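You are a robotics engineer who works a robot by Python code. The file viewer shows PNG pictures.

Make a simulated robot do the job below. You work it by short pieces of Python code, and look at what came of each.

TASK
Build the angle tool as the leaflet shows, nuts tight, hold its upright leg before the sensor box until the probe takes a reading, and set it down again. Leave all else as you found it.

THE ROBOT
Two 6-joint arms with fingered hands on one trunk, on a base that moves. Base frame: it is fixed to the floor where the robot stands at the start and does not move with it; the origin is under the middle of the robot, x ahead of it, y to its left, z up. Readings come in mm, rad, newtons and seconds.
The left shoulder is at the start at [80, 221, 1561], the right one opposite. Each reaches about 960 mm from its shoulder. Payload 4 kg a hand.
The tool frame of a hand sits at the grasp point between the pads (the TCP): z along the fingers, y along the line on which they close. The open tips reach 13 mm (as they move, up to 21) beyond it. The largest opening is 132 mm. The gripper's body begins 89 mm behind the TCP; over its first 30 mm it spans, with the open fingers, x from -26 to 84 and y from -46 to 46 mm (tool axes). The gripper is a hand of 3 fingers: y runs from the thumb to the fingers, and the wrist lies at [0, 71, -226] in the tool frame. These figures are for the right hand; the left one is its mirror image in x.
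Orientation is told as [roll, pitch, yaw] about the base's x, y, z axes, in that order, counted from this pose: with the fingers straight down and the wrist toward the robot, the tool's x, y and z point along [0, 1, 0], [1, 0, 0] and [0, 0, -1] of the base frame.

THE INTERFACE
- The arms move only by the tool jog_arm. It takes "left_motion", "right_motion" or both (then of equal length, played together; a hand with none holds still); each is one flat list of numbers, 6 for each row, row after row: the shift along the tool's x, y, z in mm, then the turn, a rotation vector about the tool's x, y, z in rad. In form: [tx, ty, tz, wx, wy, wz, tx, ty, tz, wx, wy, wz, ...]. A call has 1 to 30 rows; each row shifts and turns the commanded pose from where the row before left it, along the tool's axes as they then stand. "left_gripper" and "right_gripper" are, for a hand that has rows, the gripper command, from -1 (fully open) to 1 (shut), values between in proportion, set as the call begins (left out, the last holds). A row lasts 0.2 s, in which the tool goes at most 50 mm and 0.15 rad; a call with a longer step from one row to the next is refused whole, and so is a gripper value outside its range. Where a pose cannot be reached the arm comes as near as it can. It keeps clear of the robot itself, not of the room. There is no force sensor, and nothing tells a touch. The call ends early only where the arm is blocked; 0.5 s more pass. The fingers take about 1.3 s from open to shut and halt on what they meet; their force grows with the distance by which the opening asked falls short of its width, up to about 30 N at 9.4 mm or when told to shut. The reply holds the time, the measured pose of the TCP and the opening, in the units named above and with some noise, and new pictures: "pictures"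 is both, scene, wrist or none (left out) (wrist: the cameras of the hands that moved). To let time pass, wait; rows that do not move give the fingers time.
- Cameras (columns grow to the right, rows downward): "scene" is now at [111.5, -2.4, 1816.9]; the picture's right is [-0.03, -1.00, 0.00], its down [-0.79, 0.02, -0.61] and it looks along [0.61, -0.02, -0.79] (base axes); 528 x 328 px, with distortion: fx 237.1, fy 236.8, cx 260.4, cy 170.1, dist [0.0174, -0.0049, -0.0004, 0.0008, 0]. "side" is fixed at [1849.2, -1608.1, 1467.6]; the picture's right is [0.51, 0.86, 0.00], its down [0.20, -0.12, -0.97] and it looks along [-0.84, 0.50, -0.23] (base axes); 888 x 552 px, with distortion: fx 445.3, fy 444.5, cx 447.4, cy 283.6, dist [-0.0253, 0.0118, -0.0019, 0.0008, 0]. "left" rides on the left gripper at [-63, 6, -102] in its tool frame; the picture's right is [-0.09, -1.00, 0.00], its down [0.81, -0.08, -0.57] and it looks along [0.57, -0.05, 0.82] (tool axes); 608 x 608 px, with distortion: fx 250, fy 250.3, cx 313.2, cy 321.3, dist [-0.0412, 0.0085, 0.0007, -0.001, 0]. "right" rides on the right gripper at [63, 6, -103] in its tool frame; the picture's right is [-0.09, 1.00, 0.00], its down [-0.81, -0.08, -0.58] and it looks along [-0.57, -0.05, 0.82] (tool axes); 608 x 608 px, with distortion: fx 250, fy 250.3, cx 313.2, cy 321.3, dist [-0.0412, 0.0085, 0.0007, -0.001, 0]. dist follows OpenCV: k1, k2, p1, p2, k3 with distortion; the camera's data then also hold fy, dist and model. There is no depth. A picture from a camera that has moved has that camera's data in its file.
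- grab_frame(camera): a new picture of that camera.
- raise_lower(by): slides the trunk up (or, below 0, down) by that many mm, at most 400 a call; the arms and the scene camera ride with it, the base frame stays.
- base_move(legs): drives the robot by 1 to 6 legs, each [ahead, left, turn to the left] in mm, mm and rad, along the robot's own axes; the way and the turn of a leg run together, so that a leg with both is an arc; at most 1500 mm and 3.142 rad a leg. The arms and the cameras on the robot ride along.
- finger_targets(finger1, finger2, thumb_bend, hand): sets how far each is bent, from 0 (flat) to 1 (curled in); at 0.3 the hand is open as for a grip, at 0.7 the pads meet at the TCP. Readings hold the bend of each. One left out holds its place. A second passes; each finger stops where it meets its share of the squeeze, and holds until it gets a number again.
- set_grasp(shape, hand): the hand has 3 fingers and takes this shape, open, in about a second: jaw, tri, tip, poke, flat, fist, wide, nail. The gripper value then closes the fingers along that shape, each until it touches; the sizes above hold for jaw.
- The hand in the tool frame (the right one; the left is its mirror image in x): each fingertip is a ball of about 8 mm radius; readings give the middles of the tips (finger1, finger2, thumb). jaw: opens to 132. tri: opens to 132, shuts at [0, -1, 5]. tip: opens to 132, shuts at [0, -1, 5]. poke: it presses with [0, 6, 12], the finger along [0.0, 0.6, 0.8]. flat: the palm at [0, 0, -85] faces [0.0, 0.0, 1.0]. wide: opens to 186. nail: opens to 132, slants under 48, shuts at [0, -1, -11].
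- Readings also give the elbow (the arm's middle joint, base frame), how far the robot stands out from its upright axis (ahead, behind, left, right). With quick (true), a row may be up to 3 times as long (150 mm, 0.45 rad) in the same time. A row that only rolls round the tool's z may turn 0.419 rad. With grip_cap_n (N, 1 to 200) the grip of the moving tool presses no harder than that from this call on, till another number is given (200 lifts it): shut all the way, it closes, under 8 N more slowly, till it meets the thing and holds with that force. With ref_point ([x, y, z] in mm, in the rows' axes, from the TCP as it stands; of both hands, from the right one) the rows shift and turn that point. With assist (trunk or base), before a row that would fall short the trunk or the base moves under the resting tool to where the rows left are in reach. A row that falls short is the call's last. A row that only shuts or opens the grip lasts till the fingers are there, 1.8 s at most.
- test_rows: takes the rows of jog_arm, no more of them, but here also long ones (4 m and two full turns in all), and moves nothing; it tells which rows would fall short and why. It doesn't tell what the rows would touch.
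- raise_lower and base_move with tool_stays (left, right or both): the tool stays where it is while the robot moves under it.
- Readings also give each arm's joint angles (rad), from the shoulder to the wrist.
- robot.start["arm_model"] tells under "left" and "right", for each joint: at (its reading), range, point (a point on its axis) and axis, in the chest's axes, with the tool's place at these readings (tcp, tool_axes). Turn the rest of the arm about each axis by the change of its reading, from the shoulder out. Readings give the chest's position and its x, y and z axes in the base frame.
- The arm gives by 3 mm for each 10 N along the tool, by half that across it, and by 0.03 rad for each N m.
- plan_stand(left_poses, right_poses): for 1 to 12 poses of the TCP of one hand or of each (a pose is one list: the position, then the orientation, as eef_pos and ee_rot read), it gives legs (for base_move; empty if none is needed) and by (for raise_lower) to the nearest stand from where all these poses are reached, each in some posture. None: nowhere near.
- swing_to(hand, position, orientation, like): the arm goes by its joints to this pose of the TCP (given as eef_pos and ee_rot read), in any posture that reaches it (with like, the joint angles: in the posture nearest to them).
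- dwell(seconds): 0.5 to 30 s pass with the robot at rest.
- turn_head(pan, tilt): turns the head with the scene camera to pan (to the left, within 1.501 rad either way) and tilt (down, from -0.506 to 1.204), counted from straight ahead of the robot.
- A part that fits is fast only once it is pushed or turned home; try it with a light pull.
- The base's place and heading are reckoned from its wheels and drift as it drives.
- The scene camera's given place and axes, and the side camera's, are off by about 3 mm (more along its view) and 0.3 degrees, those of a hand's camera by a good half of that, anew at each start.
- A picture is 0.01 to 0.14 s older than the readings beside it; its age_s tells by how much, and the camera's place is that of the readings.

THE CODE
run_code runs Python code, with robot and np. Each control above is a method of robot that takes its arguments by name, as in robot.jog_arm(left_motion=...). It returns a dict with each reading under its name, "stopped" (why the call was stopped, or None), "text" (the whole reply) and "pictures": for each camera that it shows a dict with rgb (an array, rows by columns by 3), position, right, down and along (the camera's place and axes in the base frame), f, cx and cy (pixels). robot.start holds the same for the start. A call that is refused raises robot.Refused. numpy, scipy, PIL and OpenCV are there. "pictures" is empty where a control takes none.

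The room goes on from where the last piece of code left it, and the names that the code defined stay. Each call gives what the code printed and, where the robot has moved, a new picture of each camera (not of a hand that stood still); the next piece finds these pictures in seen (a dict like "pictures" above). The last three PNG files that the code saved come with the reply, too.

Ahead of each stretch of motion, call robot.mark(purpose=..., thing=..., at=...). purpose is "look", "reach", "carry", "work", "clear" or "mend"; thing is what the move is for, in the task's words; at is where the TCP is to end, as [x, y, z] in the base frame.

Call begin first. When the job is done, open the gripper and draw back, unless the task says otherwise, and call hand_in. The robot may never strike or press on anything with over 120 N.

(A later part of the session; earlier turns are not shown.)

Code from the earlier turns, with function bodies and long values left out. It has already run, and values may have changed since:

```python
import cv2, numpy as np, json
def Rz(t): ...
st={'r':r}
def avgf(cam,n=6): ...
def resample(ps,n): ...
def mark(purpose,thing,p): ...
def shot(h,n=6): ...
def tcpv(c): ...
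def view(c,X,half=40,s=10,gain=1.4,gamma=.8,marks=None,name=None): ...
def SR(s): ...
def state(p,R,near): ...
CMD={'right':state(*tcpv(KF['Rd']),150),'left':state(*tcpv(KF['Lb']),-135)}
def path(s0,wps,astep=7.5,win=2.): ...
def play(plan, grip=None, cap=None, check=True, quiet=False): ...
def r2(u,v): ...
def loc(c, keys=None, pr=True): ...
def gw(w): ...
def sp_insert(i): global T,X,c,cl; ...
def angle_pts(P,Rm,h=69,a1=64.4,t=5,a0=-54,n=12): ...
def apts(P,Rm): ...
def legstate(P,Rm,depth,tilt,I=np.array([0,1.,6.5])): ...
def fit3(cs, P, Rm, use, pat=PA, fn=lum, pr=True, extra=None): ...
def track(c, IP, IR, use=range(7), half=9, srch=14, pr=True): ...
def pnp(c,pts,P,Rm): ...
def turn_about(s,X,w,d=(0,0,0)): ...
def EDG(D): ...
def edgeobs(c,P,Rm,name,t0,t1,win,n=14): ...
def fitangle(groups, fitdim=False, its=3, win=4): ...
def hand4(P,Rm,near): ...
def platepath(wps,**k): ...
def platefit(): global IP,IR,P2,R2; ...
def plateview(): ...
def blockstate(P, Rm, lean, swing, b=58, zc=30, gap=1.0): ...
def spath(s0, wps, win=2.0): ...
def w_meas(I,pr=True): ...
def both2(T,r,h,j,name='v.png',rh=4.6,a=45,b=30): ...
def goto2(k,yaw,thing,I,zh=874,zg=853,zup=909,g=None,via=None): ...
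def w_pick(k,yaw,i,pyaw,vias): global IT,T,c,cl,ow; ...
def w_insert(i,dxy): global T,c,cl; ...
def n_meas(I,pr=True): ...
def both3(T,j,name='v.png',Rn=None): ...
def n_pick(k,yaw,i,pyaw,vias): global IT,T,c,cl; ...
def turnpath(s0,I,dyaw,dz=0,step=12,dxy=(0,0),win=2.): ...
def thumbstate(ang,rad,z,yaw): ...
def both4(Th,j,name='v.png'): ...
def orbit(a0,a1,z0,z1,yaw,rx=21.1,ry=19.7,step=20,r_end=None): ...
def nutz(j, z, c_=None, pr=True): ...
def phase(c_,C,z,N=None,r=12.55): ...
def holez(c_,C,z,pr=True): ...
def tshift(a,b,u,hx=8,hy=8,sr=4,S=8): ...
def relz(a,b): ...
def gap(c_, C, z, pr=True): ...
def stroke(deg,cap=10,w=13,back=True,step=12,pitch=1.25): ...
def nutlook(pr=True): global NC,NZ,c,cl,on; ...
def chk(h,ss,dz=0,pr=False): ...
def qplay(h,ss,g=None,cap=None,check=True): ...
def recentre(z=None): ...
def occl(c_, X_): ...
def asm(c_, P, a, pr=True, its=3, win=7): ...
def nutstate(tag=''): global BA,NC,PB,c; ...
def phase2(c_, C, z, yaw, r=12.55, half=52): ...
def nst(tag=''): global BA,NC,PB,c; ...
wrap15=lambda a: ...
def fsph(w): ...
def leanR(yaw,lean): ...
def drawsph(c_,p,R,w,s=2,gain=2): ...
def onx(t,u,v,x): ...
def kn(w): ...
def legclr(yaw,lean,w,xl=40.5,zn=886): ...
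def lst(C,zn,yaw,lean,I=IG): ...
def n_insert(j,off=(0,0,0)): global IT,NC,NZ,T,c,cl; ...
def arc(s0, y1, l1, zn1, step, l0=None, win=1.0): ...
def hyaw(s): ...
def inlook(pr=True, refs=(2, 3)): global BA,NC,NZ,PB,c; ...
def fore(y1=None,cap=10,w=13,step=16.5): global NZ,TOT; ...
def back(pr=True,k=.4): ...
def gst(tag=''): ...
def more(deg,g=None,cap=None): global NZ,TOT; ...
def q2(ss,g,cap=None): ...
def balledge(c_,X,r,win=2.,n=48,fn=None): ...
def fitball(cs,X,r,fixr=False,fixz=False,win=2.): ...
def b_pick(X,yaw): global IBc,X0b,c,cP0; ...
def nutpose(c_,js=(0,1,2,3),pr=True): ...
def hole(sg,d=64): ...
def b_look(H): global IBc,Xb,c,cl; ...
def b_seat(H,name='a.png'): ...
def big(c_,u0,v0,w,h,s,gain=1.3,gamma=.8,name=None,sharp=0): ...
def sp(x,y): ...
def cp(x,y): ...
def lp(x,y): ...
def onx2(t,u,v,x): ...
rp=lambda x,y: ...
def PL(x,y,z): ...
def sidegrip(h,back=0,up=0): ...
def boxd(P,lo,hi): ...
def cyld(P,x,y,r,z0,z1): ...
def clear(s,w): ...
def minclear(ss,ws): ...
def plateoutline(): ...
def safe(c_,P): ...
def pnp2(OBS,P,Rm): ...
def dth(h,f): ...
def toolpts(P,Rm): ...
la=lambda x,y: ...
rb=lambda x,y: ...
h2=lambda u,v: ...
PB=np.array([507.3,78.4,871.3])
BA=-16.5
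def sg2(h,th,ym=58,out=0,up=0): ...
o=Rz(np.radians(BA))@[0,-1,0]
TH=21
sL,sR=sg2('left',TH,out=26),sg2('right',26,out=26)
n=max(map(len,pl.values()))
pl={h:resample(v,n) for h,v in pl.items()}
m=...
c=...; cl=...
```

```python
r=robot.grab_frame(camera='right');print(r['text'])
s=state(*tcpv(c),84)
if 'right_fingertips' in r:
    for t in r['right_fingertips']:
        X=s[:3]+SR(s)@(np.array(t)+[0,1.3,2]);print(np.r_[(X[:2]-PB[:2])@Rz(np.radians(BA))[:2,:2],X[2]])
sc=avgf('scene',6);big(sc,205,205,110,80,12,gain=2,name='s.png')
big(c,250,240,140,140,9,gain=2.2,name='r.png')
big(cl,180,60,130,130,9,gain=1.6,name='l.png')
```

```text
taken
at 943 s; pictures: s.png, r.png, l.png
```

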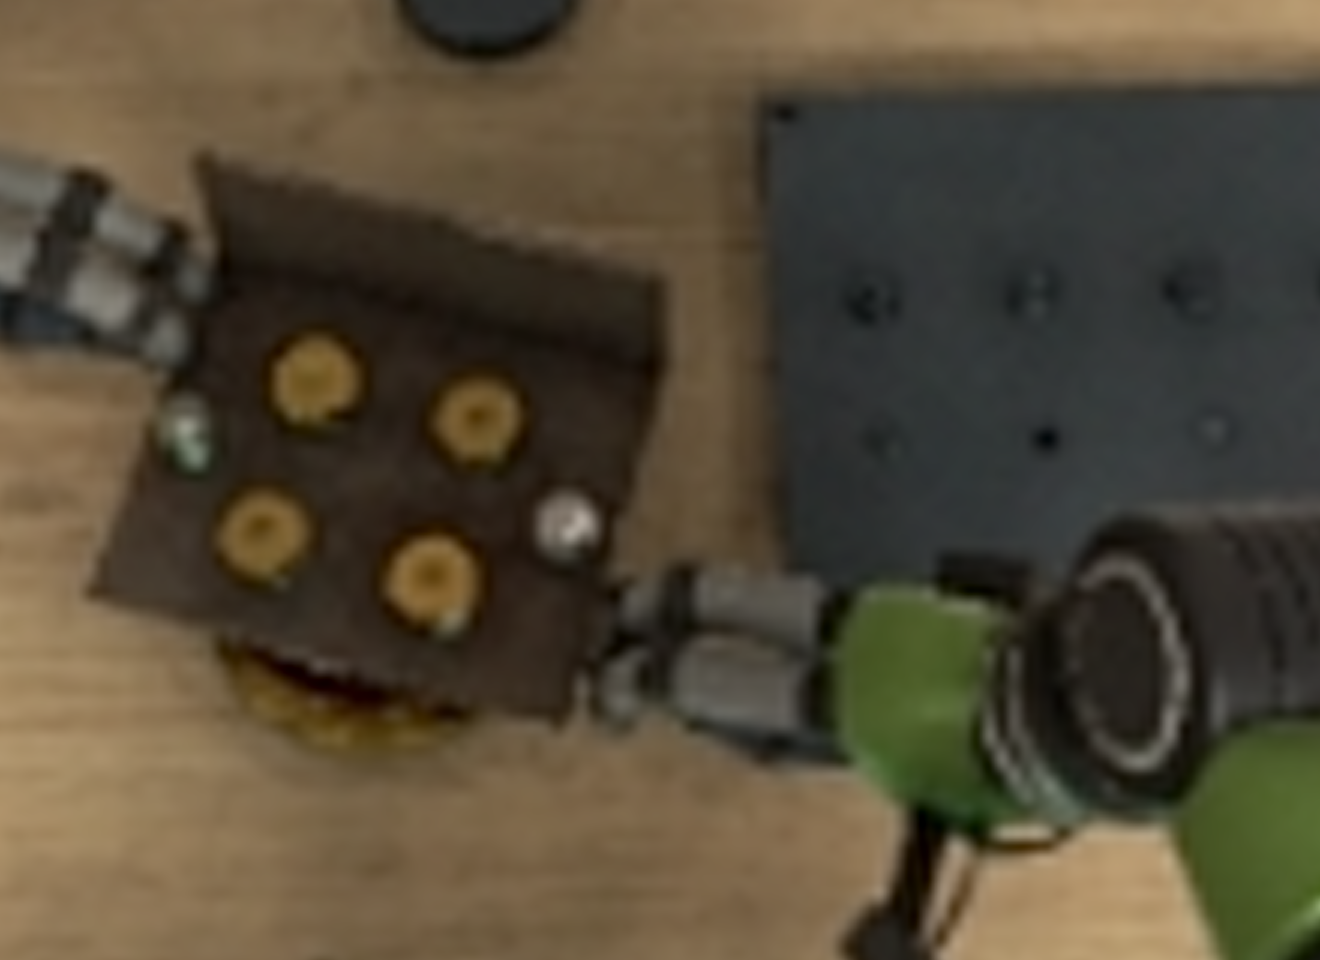

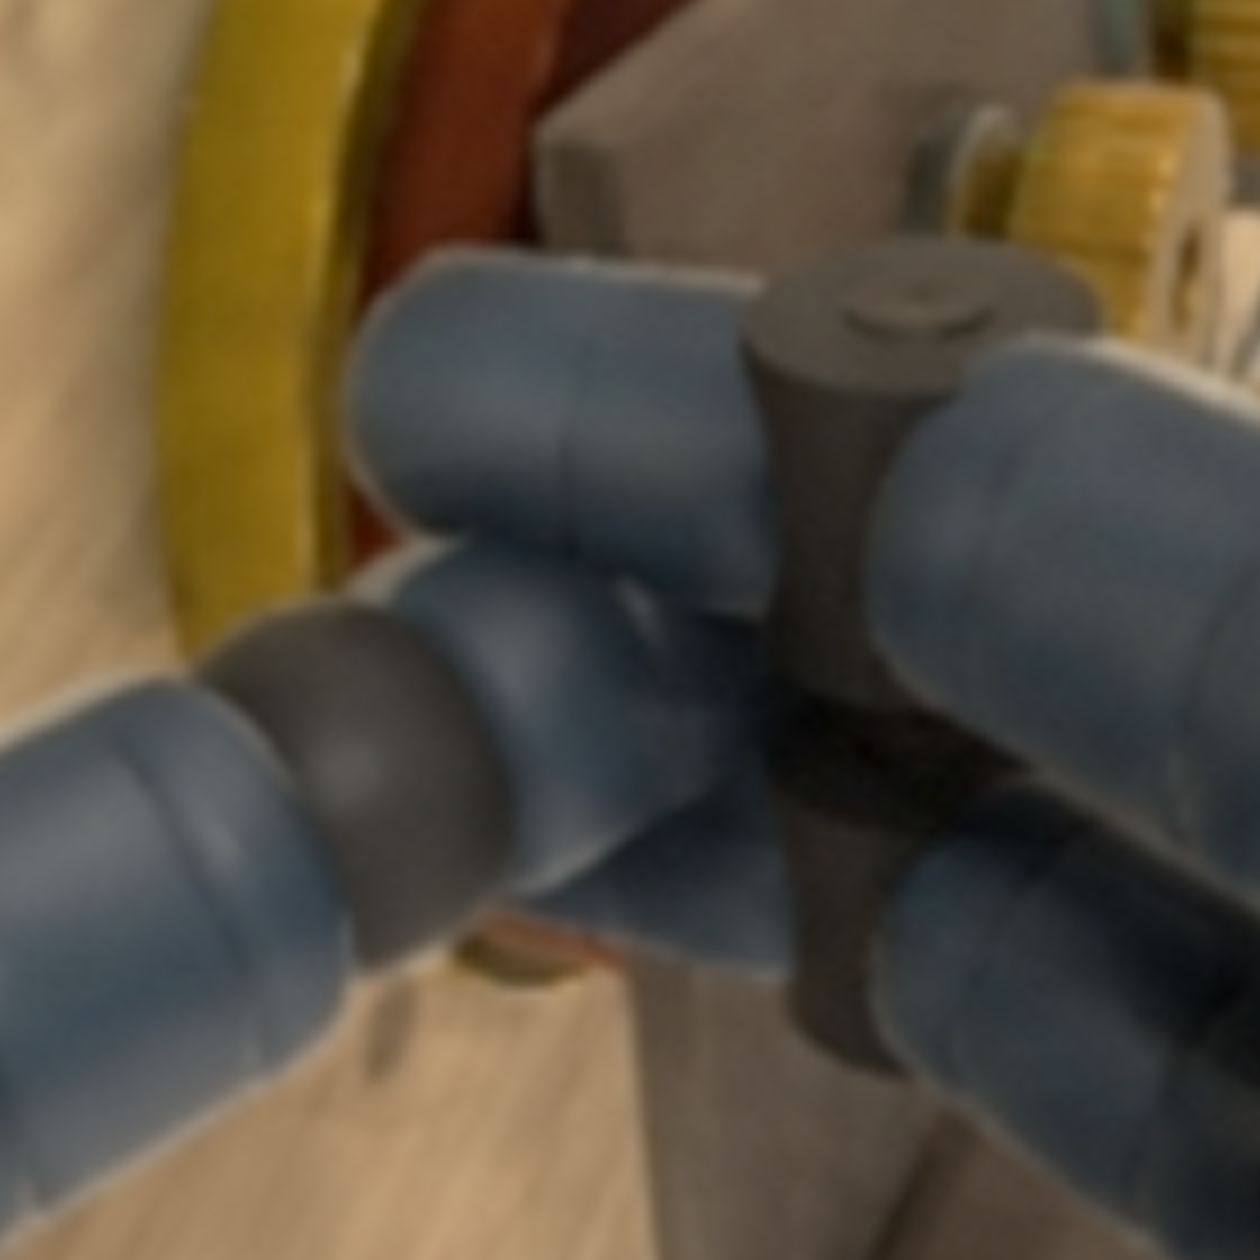

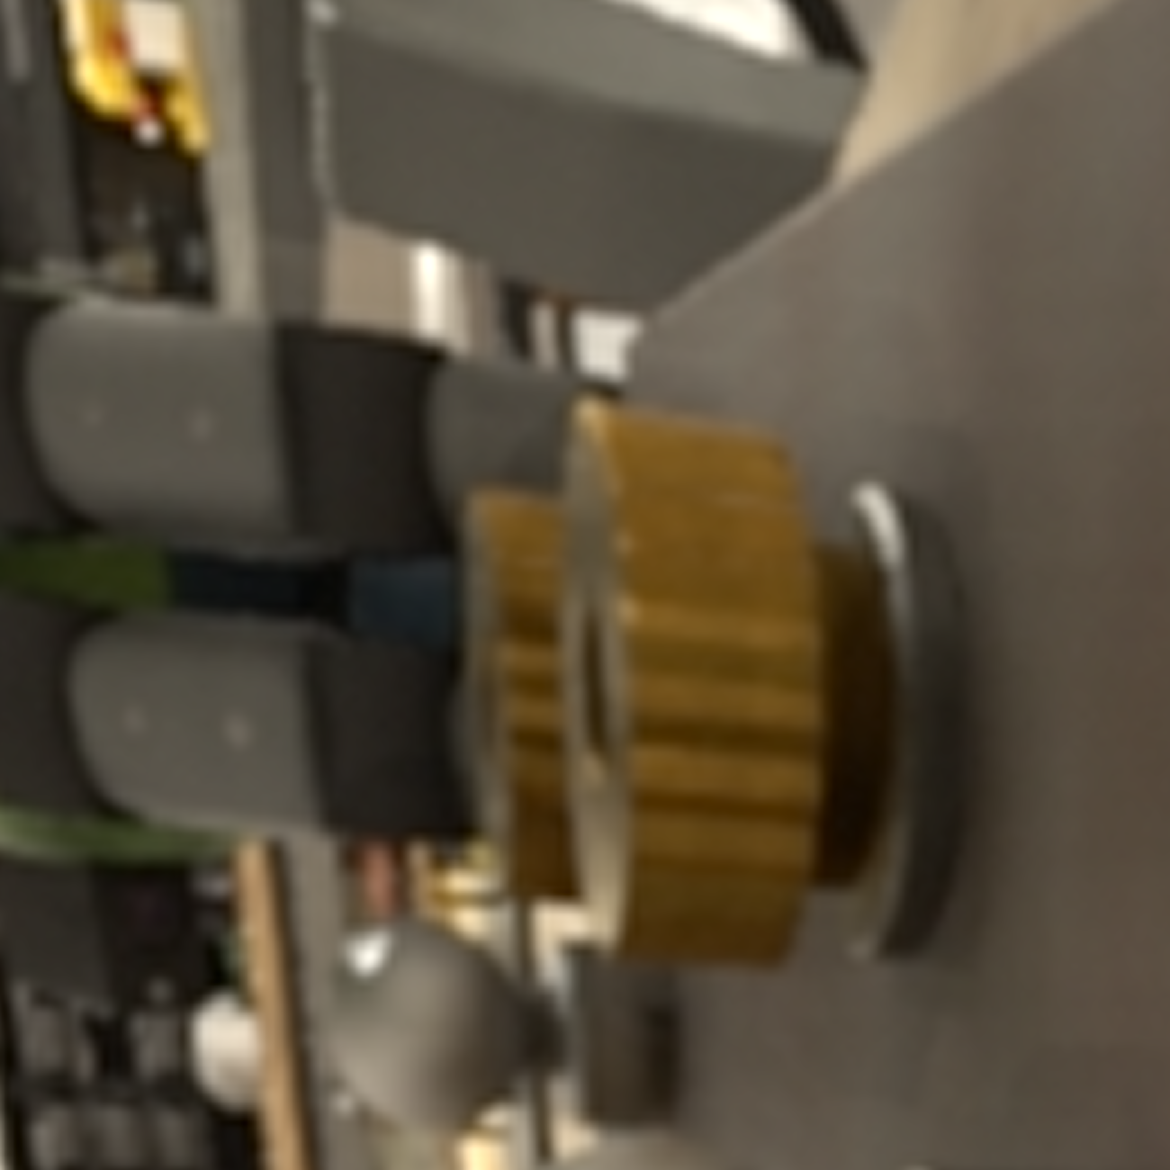

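```python
s1=sg2('right',28,out=40,up=10);print(clear(s1,55),clear(s1,0))
mark('mend','right hand (thumb caught between the fingers)',s1[:3])
P_=path(CMD['right'],[dict(p=s1,v=14,a=4)]);print(len(P_))
play({'right':P_})
r=play({'right':[s1,s1,s1]},{'right':gw(50)},cap=200);print(r['right_bend'])
```

```text
{'plate': 31.1, 'leg': 79.9, 'pin': 11.9, 'nut': 37.2, 'base': 45.8, 'bench': 17.5, 'board': 8.6, 'peg': 91.3} {'plate': 12.5, 'leg': 81.3, 'pin': 20.2, 'nut': 45.3, 'base': 39.9, 'bench': 29.9, 'board': 19.1, 'peg': 92.5}
4
right t 944.0 cmd [445.11 -11.83 880.86  82.08  60.99 -14.52] read-cmd [ 2.65  0.87  2.34  0.16  0.08 -0.27] w 4.8 tips [[11.9, -4.4, -1.2], [-12.1, -3.6, -2.6], [0.4, 4.5, -4.5]]
right t 945.6 cmd [445.11 -11.83 880.86  82.08  60.99 -14.52] read-cmd [ 2.47  0.74  2.34  0.16  0.08 -0.27] w 50.5 tips [[12.8, 33.2, 5.4], [-12.0, 32.2, 4.8], [0.3, -33.4, 4.4]]
[0.55, 0.55, 0.55]
at 946 s; pictures: scene, right, side
```

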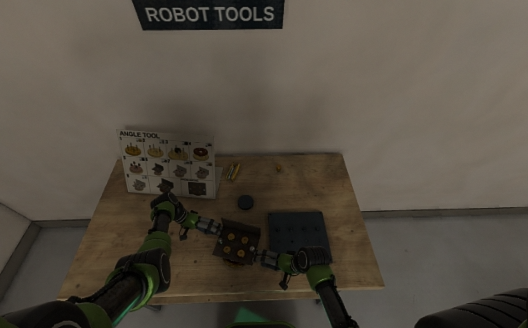

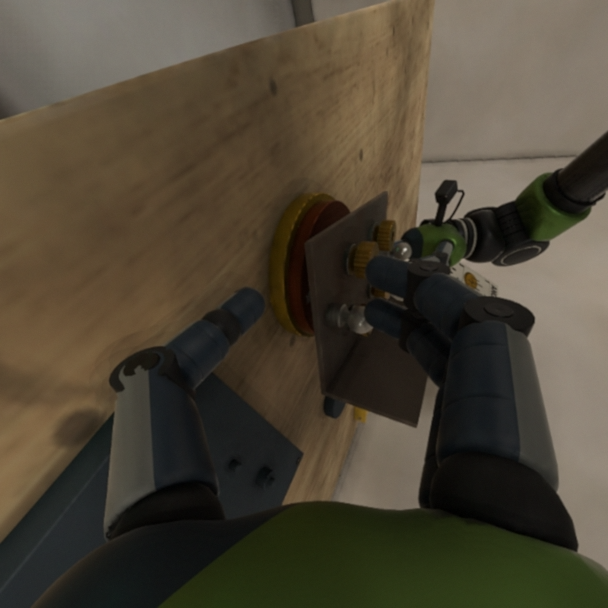

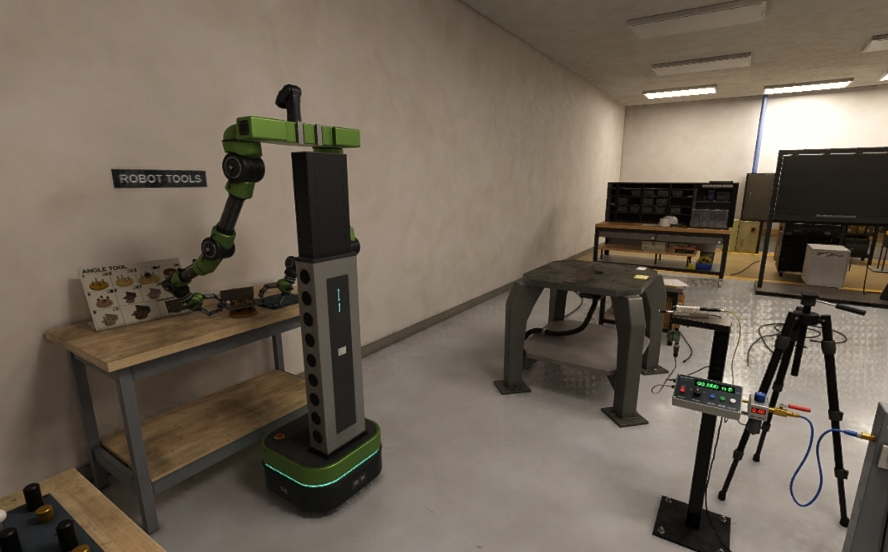

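```python
c=shot('right',8);loc(c);print(state(*tcpv(c),84)-CMD['right'])
B1=fitball([c,cl],PL(0,63.5,894.3),9,fixr=True);B2=fitball([c,cl],PL(0,-63.5,894.3),9,fixr=True)
for B in(B1,B2): print(B,(B[:2]-PB[:2])@Rz(np.radians(BA))[:2,:2])
Q=toolpts(PB,Rz(np.radians(BA)))
view(c,PL(0,-50,880),half=130,s=5,marks=[Q],name='r.png')
sG={h:sg2(h,TH) for h in('left','right')}
PR=path(CMD['right'],[dict(p=sg2('right',27,out=30,up=1),v=7,a=2),dict(p=sg2('right',25,out=16),v=8,a=2),dict(p=sG['right'],v=8,a=2)])
for i,s in enumerate(PR): print({k:v for k,v in clear(s,max(17,50-16*i)).items() if v<8})
```

```text
loc n 128 err [0.04 0.11] sd [0.16 0.13 0.2  0.55 0.85 0.56]
[ 0.38 -0.47  1.38  0.19  0.1  -0.22]
[524.58 137.55 894.53   9.     0.63] [-0.23 61.62]
[486.6   15.04 894.18   9.     0.28] [ -1.86 -66.63]
{}
{}
{'plate': 6.9, 'board': 6.9}
{'plate': 5.1, 'pin': 6.4, 'board': 4.1}
{'plate': 4.6, 'pin': 4.7, 'board': 4.1}
{'plate': 4.9, 'pin': 4.0, 'base': 6.6}
{'plate': 5.0, 'pin': 3.6, 'nut': 5.2, 'base': 1.9}
{'plate': 5.0, 'pin': 3.4, 'nut': 3.4, 'base': 0.4}
at 946 s; pictures: r.png
```

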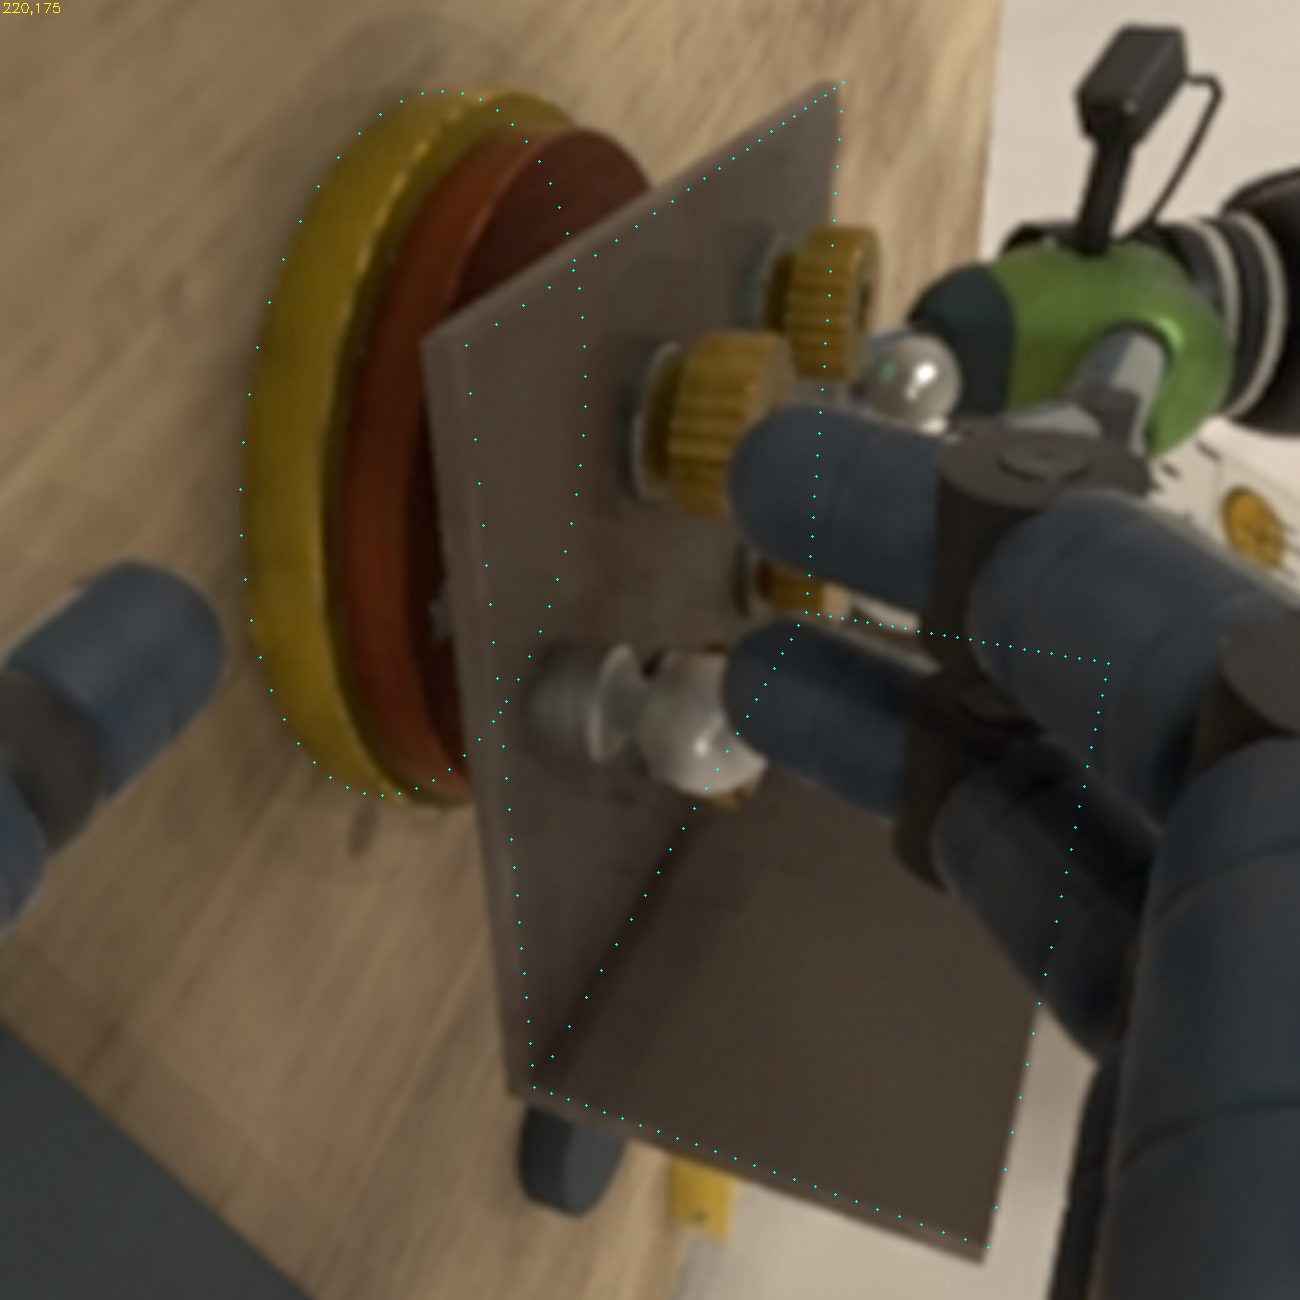

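```python
px=lambda u0,v0,s,x,y:np.array([u0+(x-(s-1)/2)/s,v0+(y-(s-1)/2)/s])
OBS=[(c,(-53.6,-79.6,0),px(220,175,5,452,340)),(c,(-53.6,79.6,0),px(220,175,5,835,80)),(c,(71.2,-79.6,69.6),px(220,175,5,984,1263)),(c,(71.2,-79.6,-4.5),px(220,175,5,508,1092)),
(cl,(66.5,-79.6,69.6),px(175,125,5,33,613)),(cl,(71.2,79.6,-4.5),px(175,125,5,665,1085)),(cl,(0,63.5,23),px(175,125,5,392,414)),(cl,(0,-63.5,23),px(175,125,5,265,245)),(c,(0,63.5,23),px(220,175,5,912,382)),(c,(0,-63.5,23),px(220,175,5,705,725))]
TP,TR=pnp2(OBS,PB.copy(),Rz(np.radians(BA)))
Q=toolpts(TP,TR)
view(c,PL(0,-50,880),half=130,s=5,marks=[Q],name='r.png');view(cl,PL(0,70,869),half=170,s=4,marks=[Q],name='l.png');
```

```text
plate [507.02  78.24 870.19] ypr [-16.47  -0.49   0.  ] res [-0.1  0.6 -0.1  0.2 -0.9  0.  -0.1  0.7 -0.1 -0.7  0.6  1.8 -0.3 -0.4 -0.5 -0.2 -0.1  0.1  0.3 -1.1]
at 946 s; pictures: r.png, l.png
```

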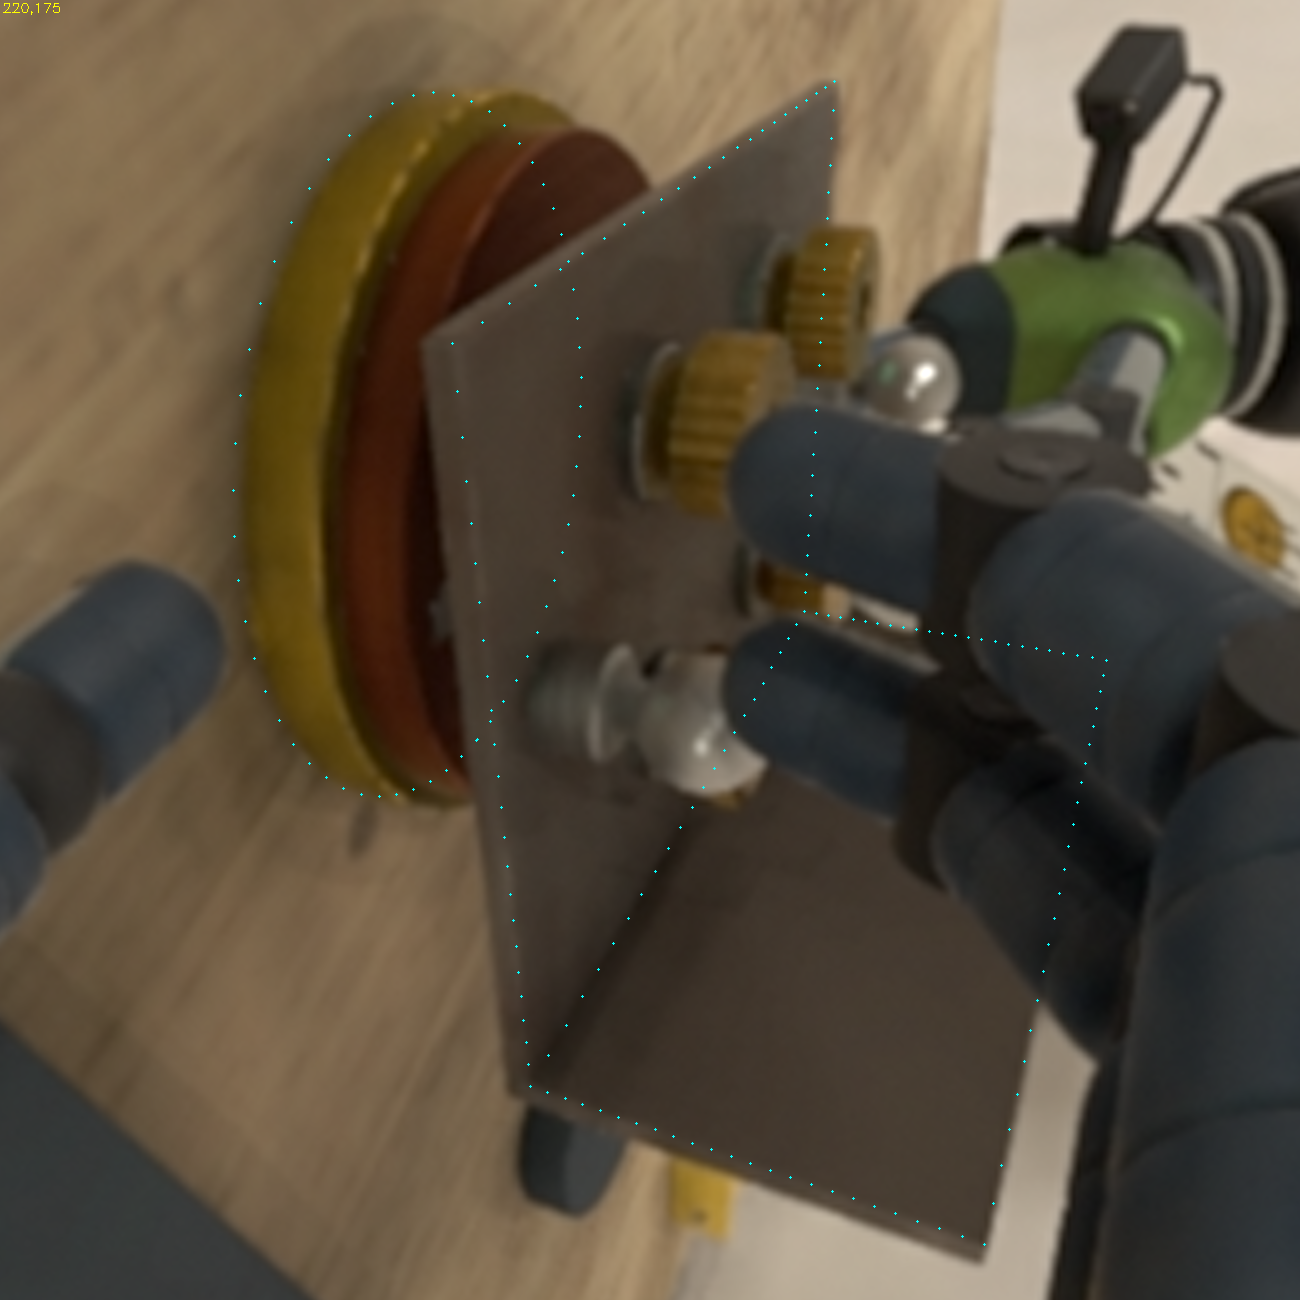

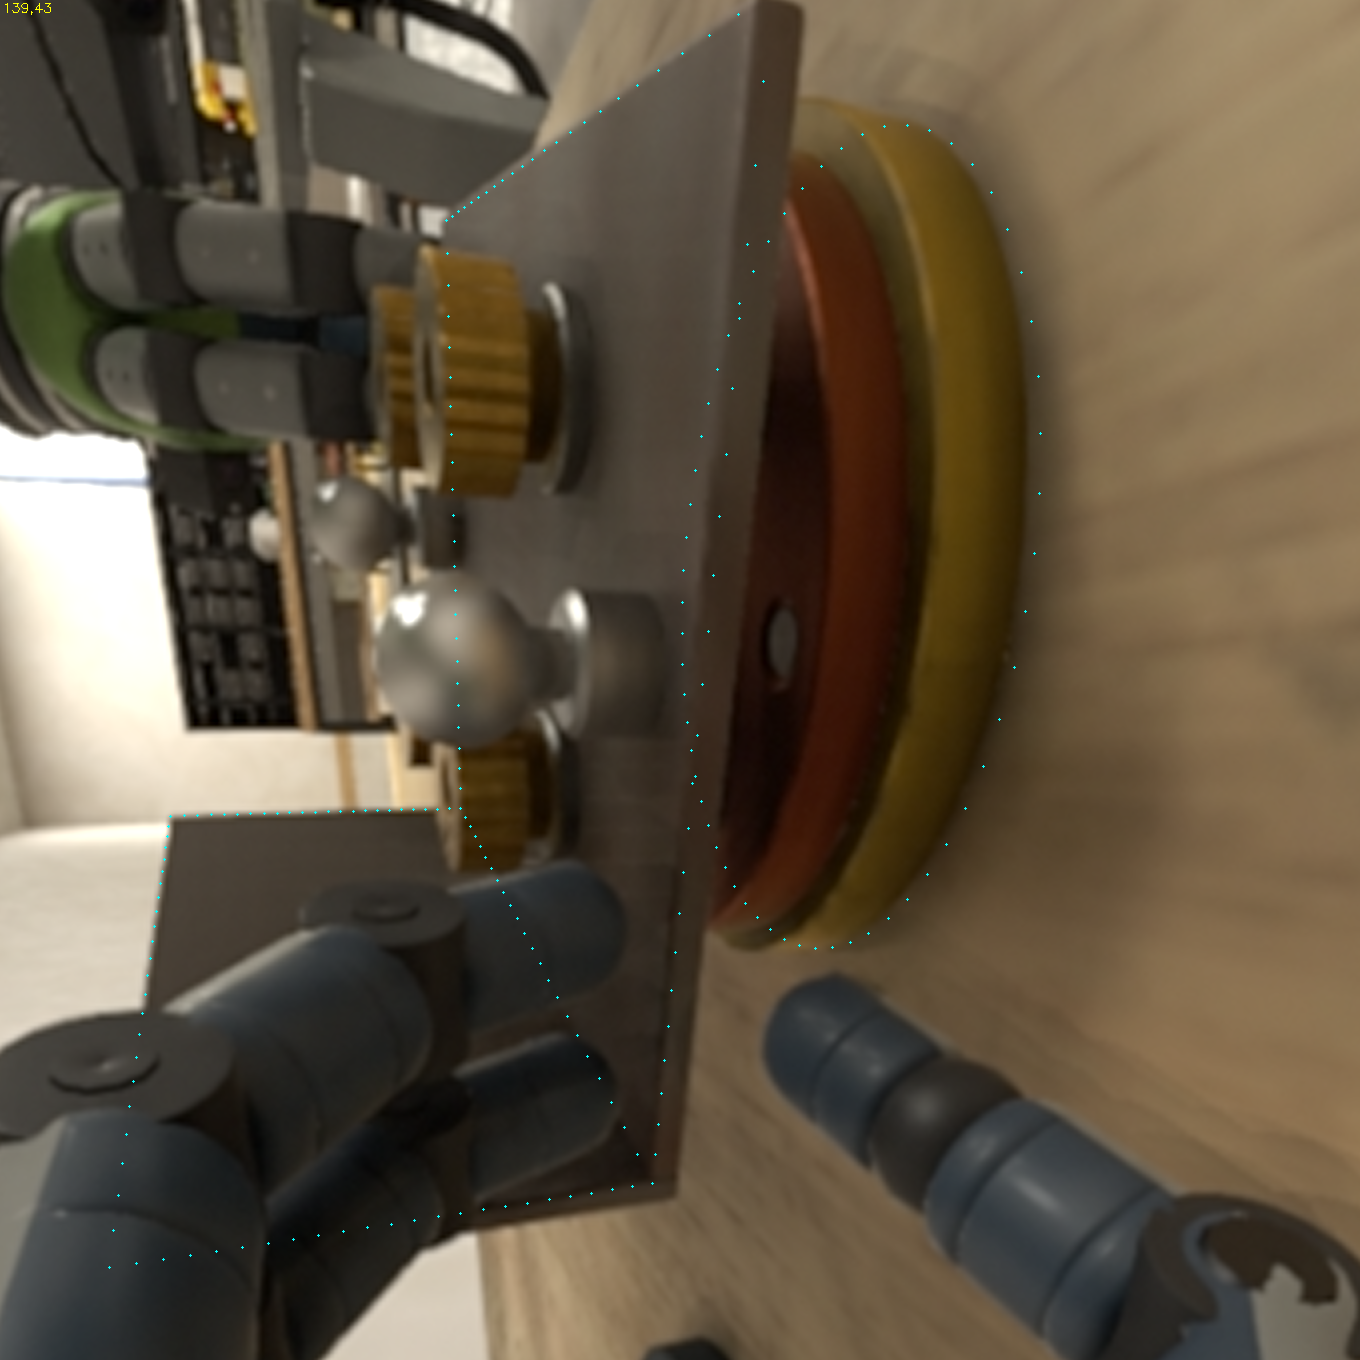

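```python
PB=np.array([507.1,78.2,871.])
sG={h:sg2(h,TH,up=-.4) for h in('left','right')}
PR=path(CMD['right'],[dict(p=sg2('right',27,out=30,up=1),v=7,a=2),dict(p=sg2('right',25,out=16,up=-.2),v=8,a=2),dict(p=sG['right'],v=8,a=2)])
PLf=path(CMD['left'],[dict(p=sG['left'],v=5)])
mark('reach','angle tool',sG['right'][:3])
play({'left':PLf,'right':PR},{'right':gw(17)})
c=shot('right',8);cl=shot('left',8);loc(c);loc(cl)
for c_ in(c,cl):
    h=c_['hand'];s=state(*tcpv(c_),CMD[h][3]);print(h,s-CMD[h])
    for t in st['r'][h+'_fingertips']:
        X=s[:3]+SR(s)@(np.array(t)+[0,1.3,1.8]);print('  ',np.r_[(X[:2]-PB[:2])@Rz(np.radians(BA))[:2,:2],X[2]])
Q=toolpts(TP,TR)
view(c,PL(-30,-60,869),half=130,s=5,gain=1.8,marks=[Q],name='r.png');view(cl,PL(30,60,869),half=130,s=5,gain=1.8,marks=[Q],name='l.png');
```

```text
left t 947.8 cmd [561.81 129.11 869.69 -96.06 -68.18  15.38] read-cmd [ 0.12 -0.95  2.11  0.07 -0.31 -0.23] w 17.1 tips [[-12.0, 15.8, 6.6], [11.8, 17.1, 4.7], [-0.1, -17.1, 4.3]]
right t 947.8 cmd [456.22  26.16 869.69  83.94  68.18 -15.38] read-cmd [ 2.35 -1.22  0.91 -0.13  0.02 -0.2 ] w 16.3 tips [[12.4, 16.6, 5.0], [-11.9, 16.4, 5.4], [-0.1, -18.2, 3.5]]
loc n 131 err [0.04 0.12] sd [0.14 0.13 0.17 0.51 0.8  0.58]
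loc n 68 err [0.08 0.19] sd [0.2  0.21 0.27 1.44 1.24 1.07]
right [ 0.6  -0.11  0.98 -0.02  0.1  -0.11]
   [-45.77 -51.53 884.98]
   [-21.47 -51.27 884.64]
   [-33.3  -65.36 853.  ]
left [ 0.37 -0.83 -0.36  0.17 -0.12 -0.16]
   [ 26.66  49.66 882.33]
   [ 50.45  51.06 884.19]
   [ 38.47  63.59 852.4 ]
at 948 s; pictures: scene, right, left, side, r.png, l.png
```

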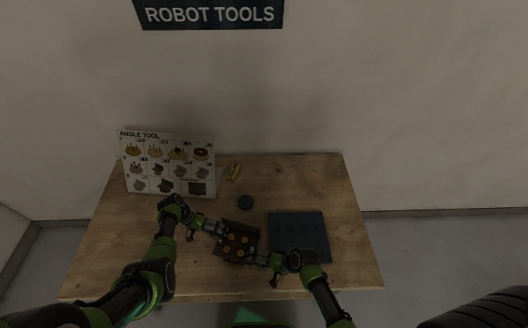

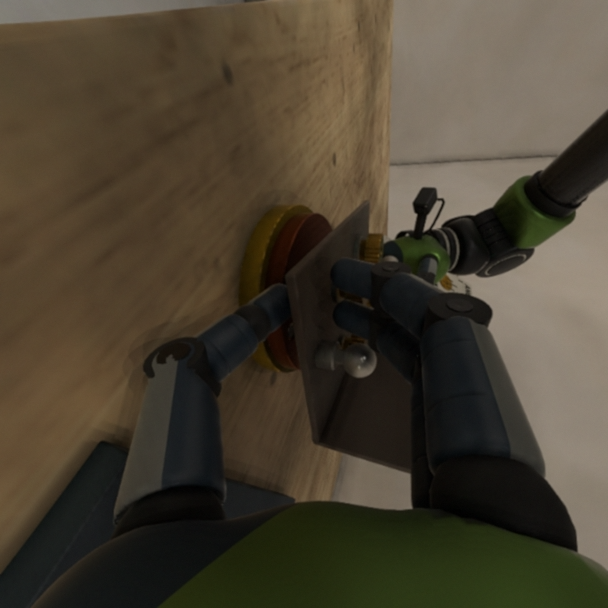

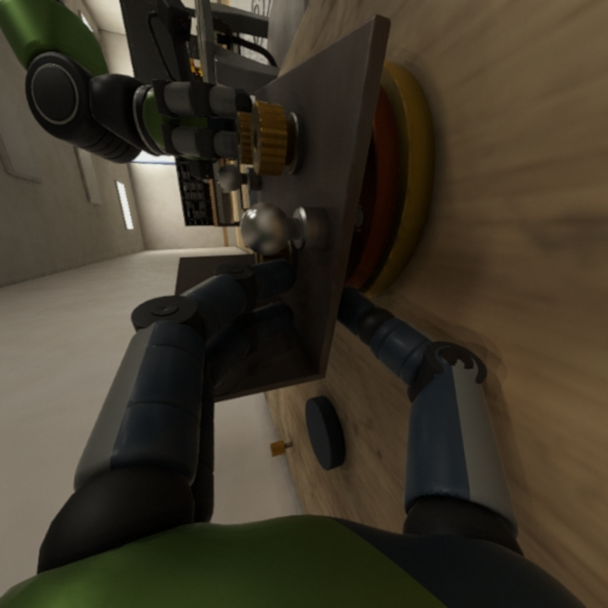

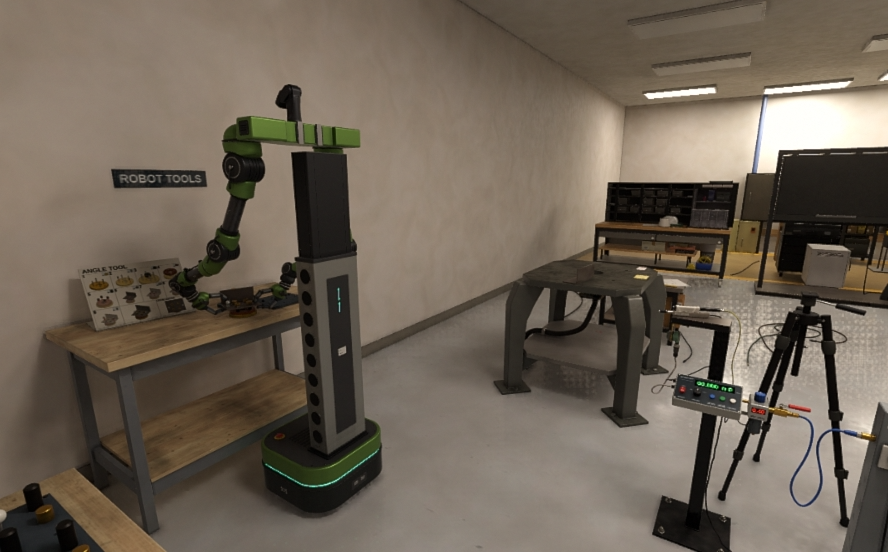

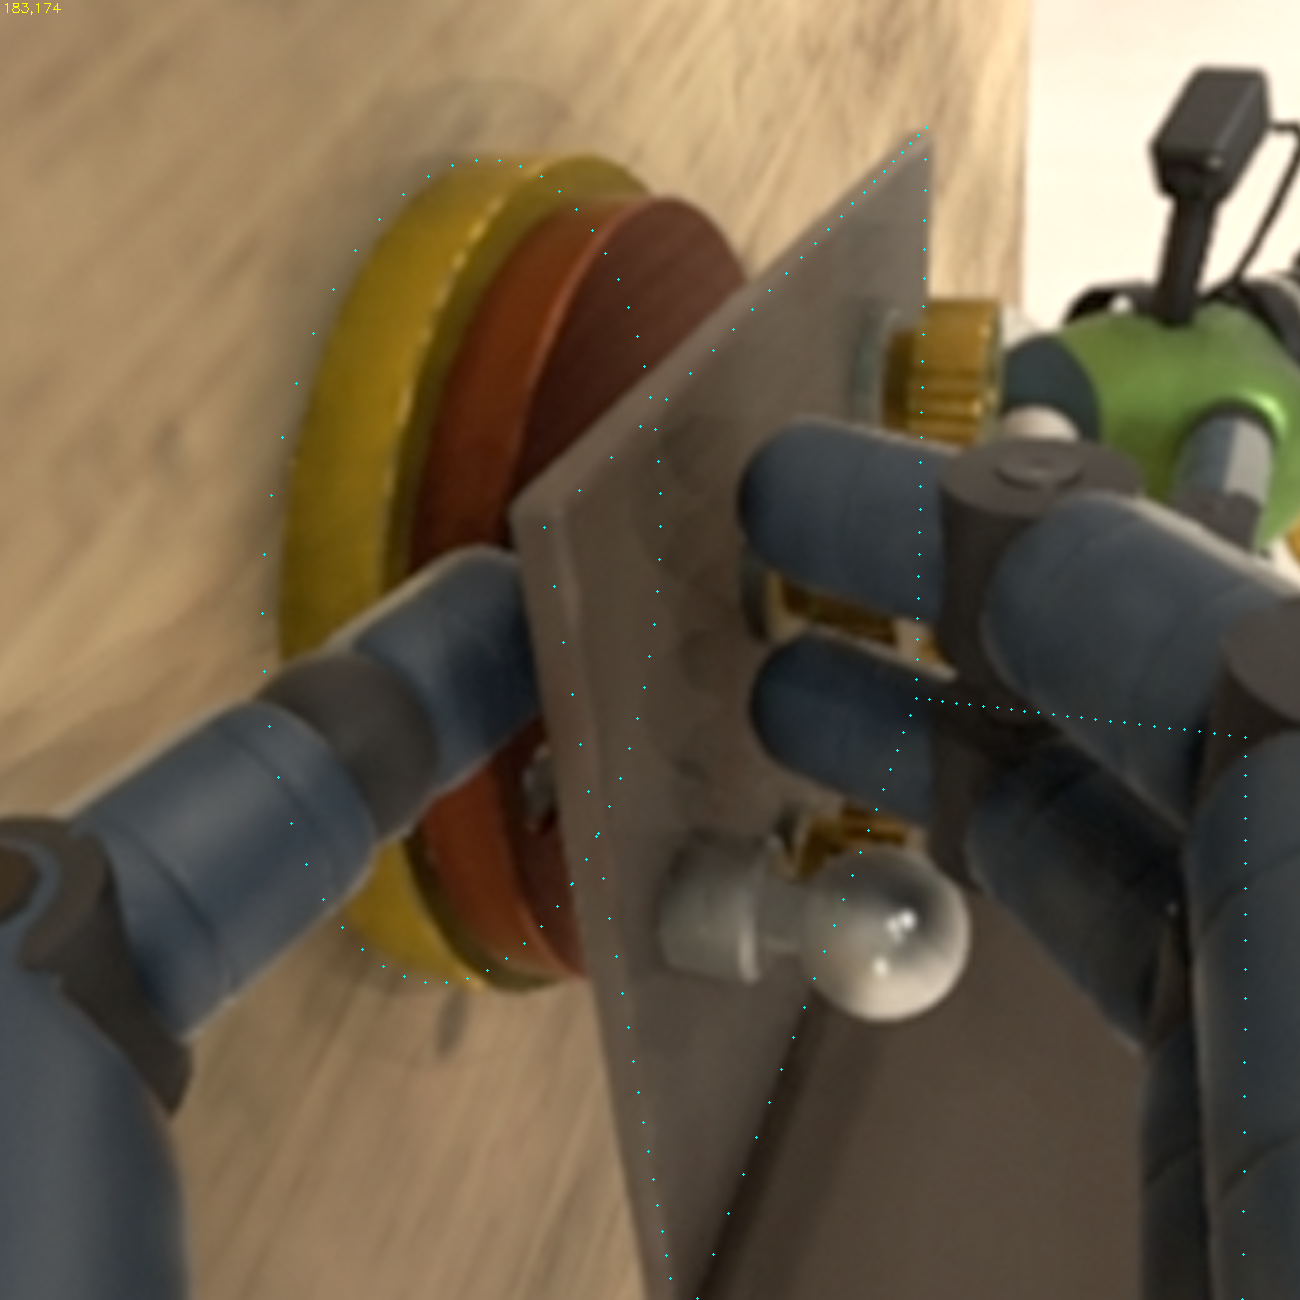

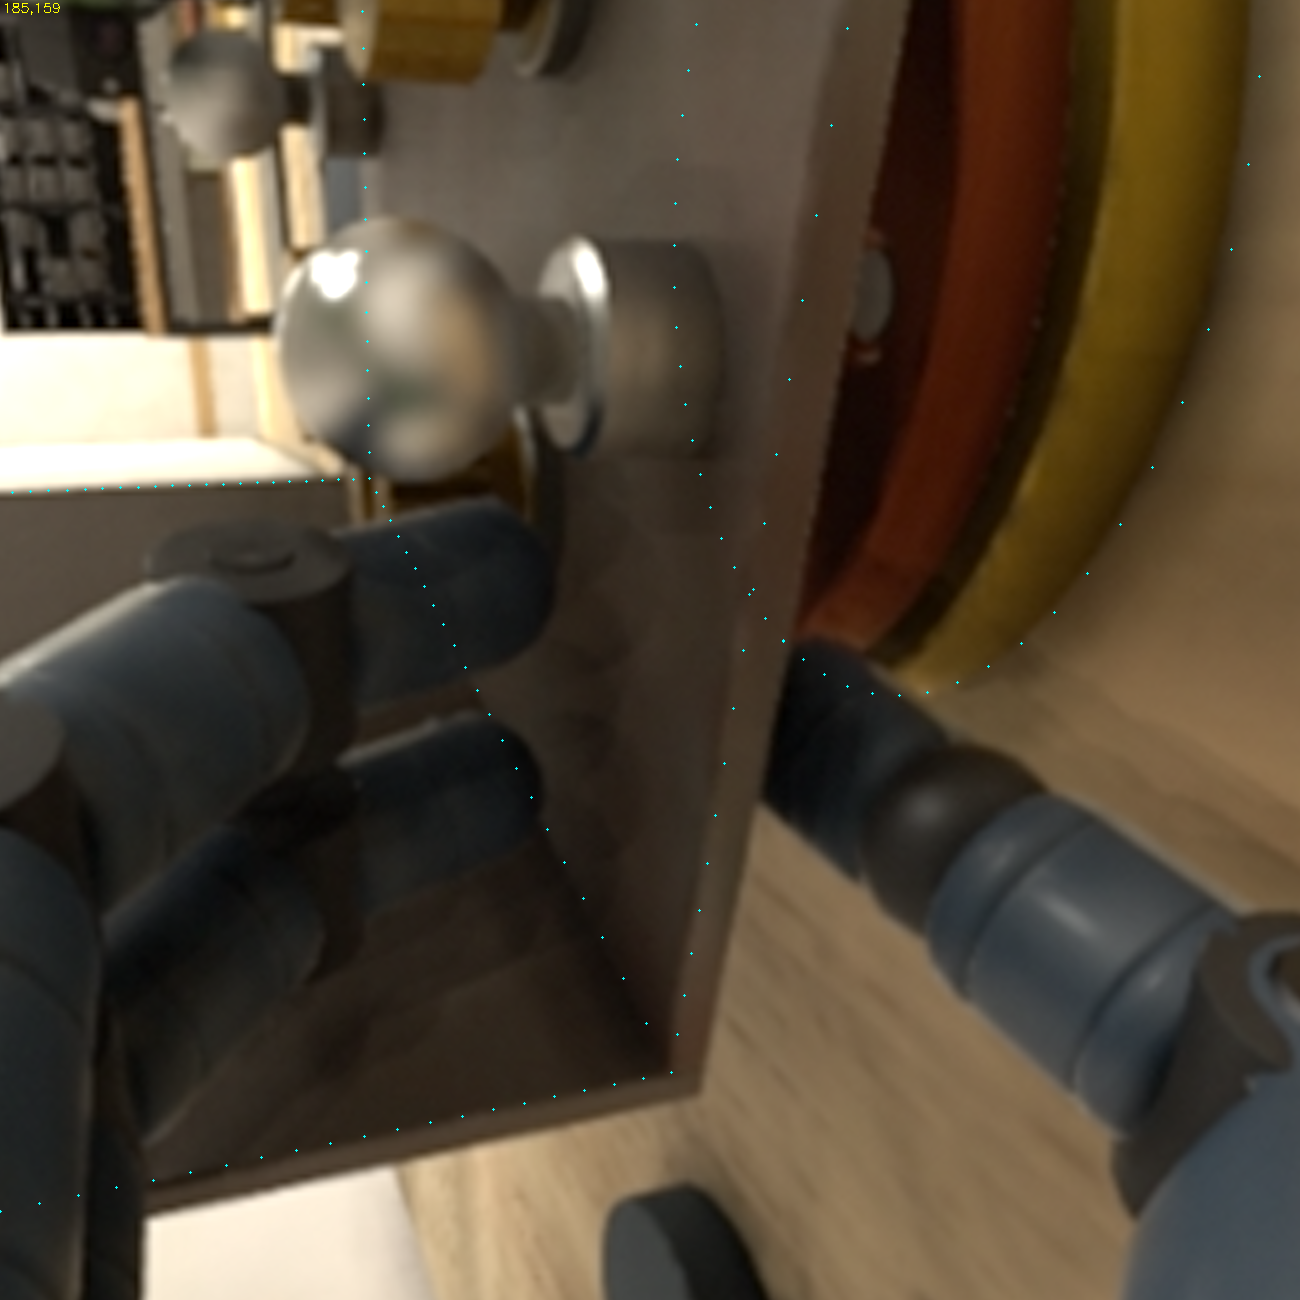

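```python
def tips(c_):
    h=c_['hand'];s=state(*tcpv(c_),CMD[h][3]);print(h,s-CMD[h],st['r'][h+'_bend'])
    for t in st['r'][h+'_fingertips']:
        X=s[:3]+SR(s)@(np.array(t)+[0,1.3,1.8]);print('  ',np.r_[(X[:2]-PB[:2])@Rz(np.radians(BA))[:2,:2],X[2]])
play({h:[CMD[h].copy()] for h in('left','right')},{'left':gw(3),'right':gw(3)},cap=12,check=False)
c=shot('right',8);cl=shot('left',8);loc(c);loc(cl);tips(c);tips(cl)
view(c,PL(-30,-60,869),half=130,s=5,gain=1.8,marks=[Q],name='r.png');view(cl,PL(30,60,869),half=130,s=5,gain=1.8,marks=[Q],name='l.png');
```

```text
left t 949.6 cmd [561.81 129.11 869.69 -96.06 -68.18  15.38] read-cmd [ 1.83  1.99  2.71 -0.04 -0.19 -0.2 ] w 4.8 tips [[-12.7, 7.3, 4.0], [12.6, 6.6, 4.1], [0.5, -10.0, 3.8]]
right t 949.6 cmd [456.22  26.16 869.69  83.94  68.18 -15.38] read-cmd [ 1.31 -2.71  2.61 -0.2   0.01 -0.3 ] w 5.4 tips [[11.5, 6.4, 2.9], [-11.9, 5.4, 3.0], [0.0, -9.3, 4.2]]
loc n 129 err [0.04 0.09] sd [0.14 0.13 0.18 0.52 0.83 0.58]
loc n 71 err [0.07 0.29] sd [0.13 0.16 0.21 1.34 0.69 0.81]
right [-0.49 -2.34  1.96 -0.03  0.16 -0.16] [0.72, 0.71, 0.69]
   [-45.28 -59.56 877.18]
   [-21.88 -59.89 876.2 ]
   [-33.8  -63.96 862.04]
left [ 1.21  0.9   0.89  0.11 -0.25 -0.14] [0.71, 0.71, 0.68]
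   [ 26.23  57.05 876.56]
   [ 51.53  57.28 875.88]
   [ 39.42  63.41 860.46]
at 952 s; pictures: scene, right, left, side, r.png, l.png
```

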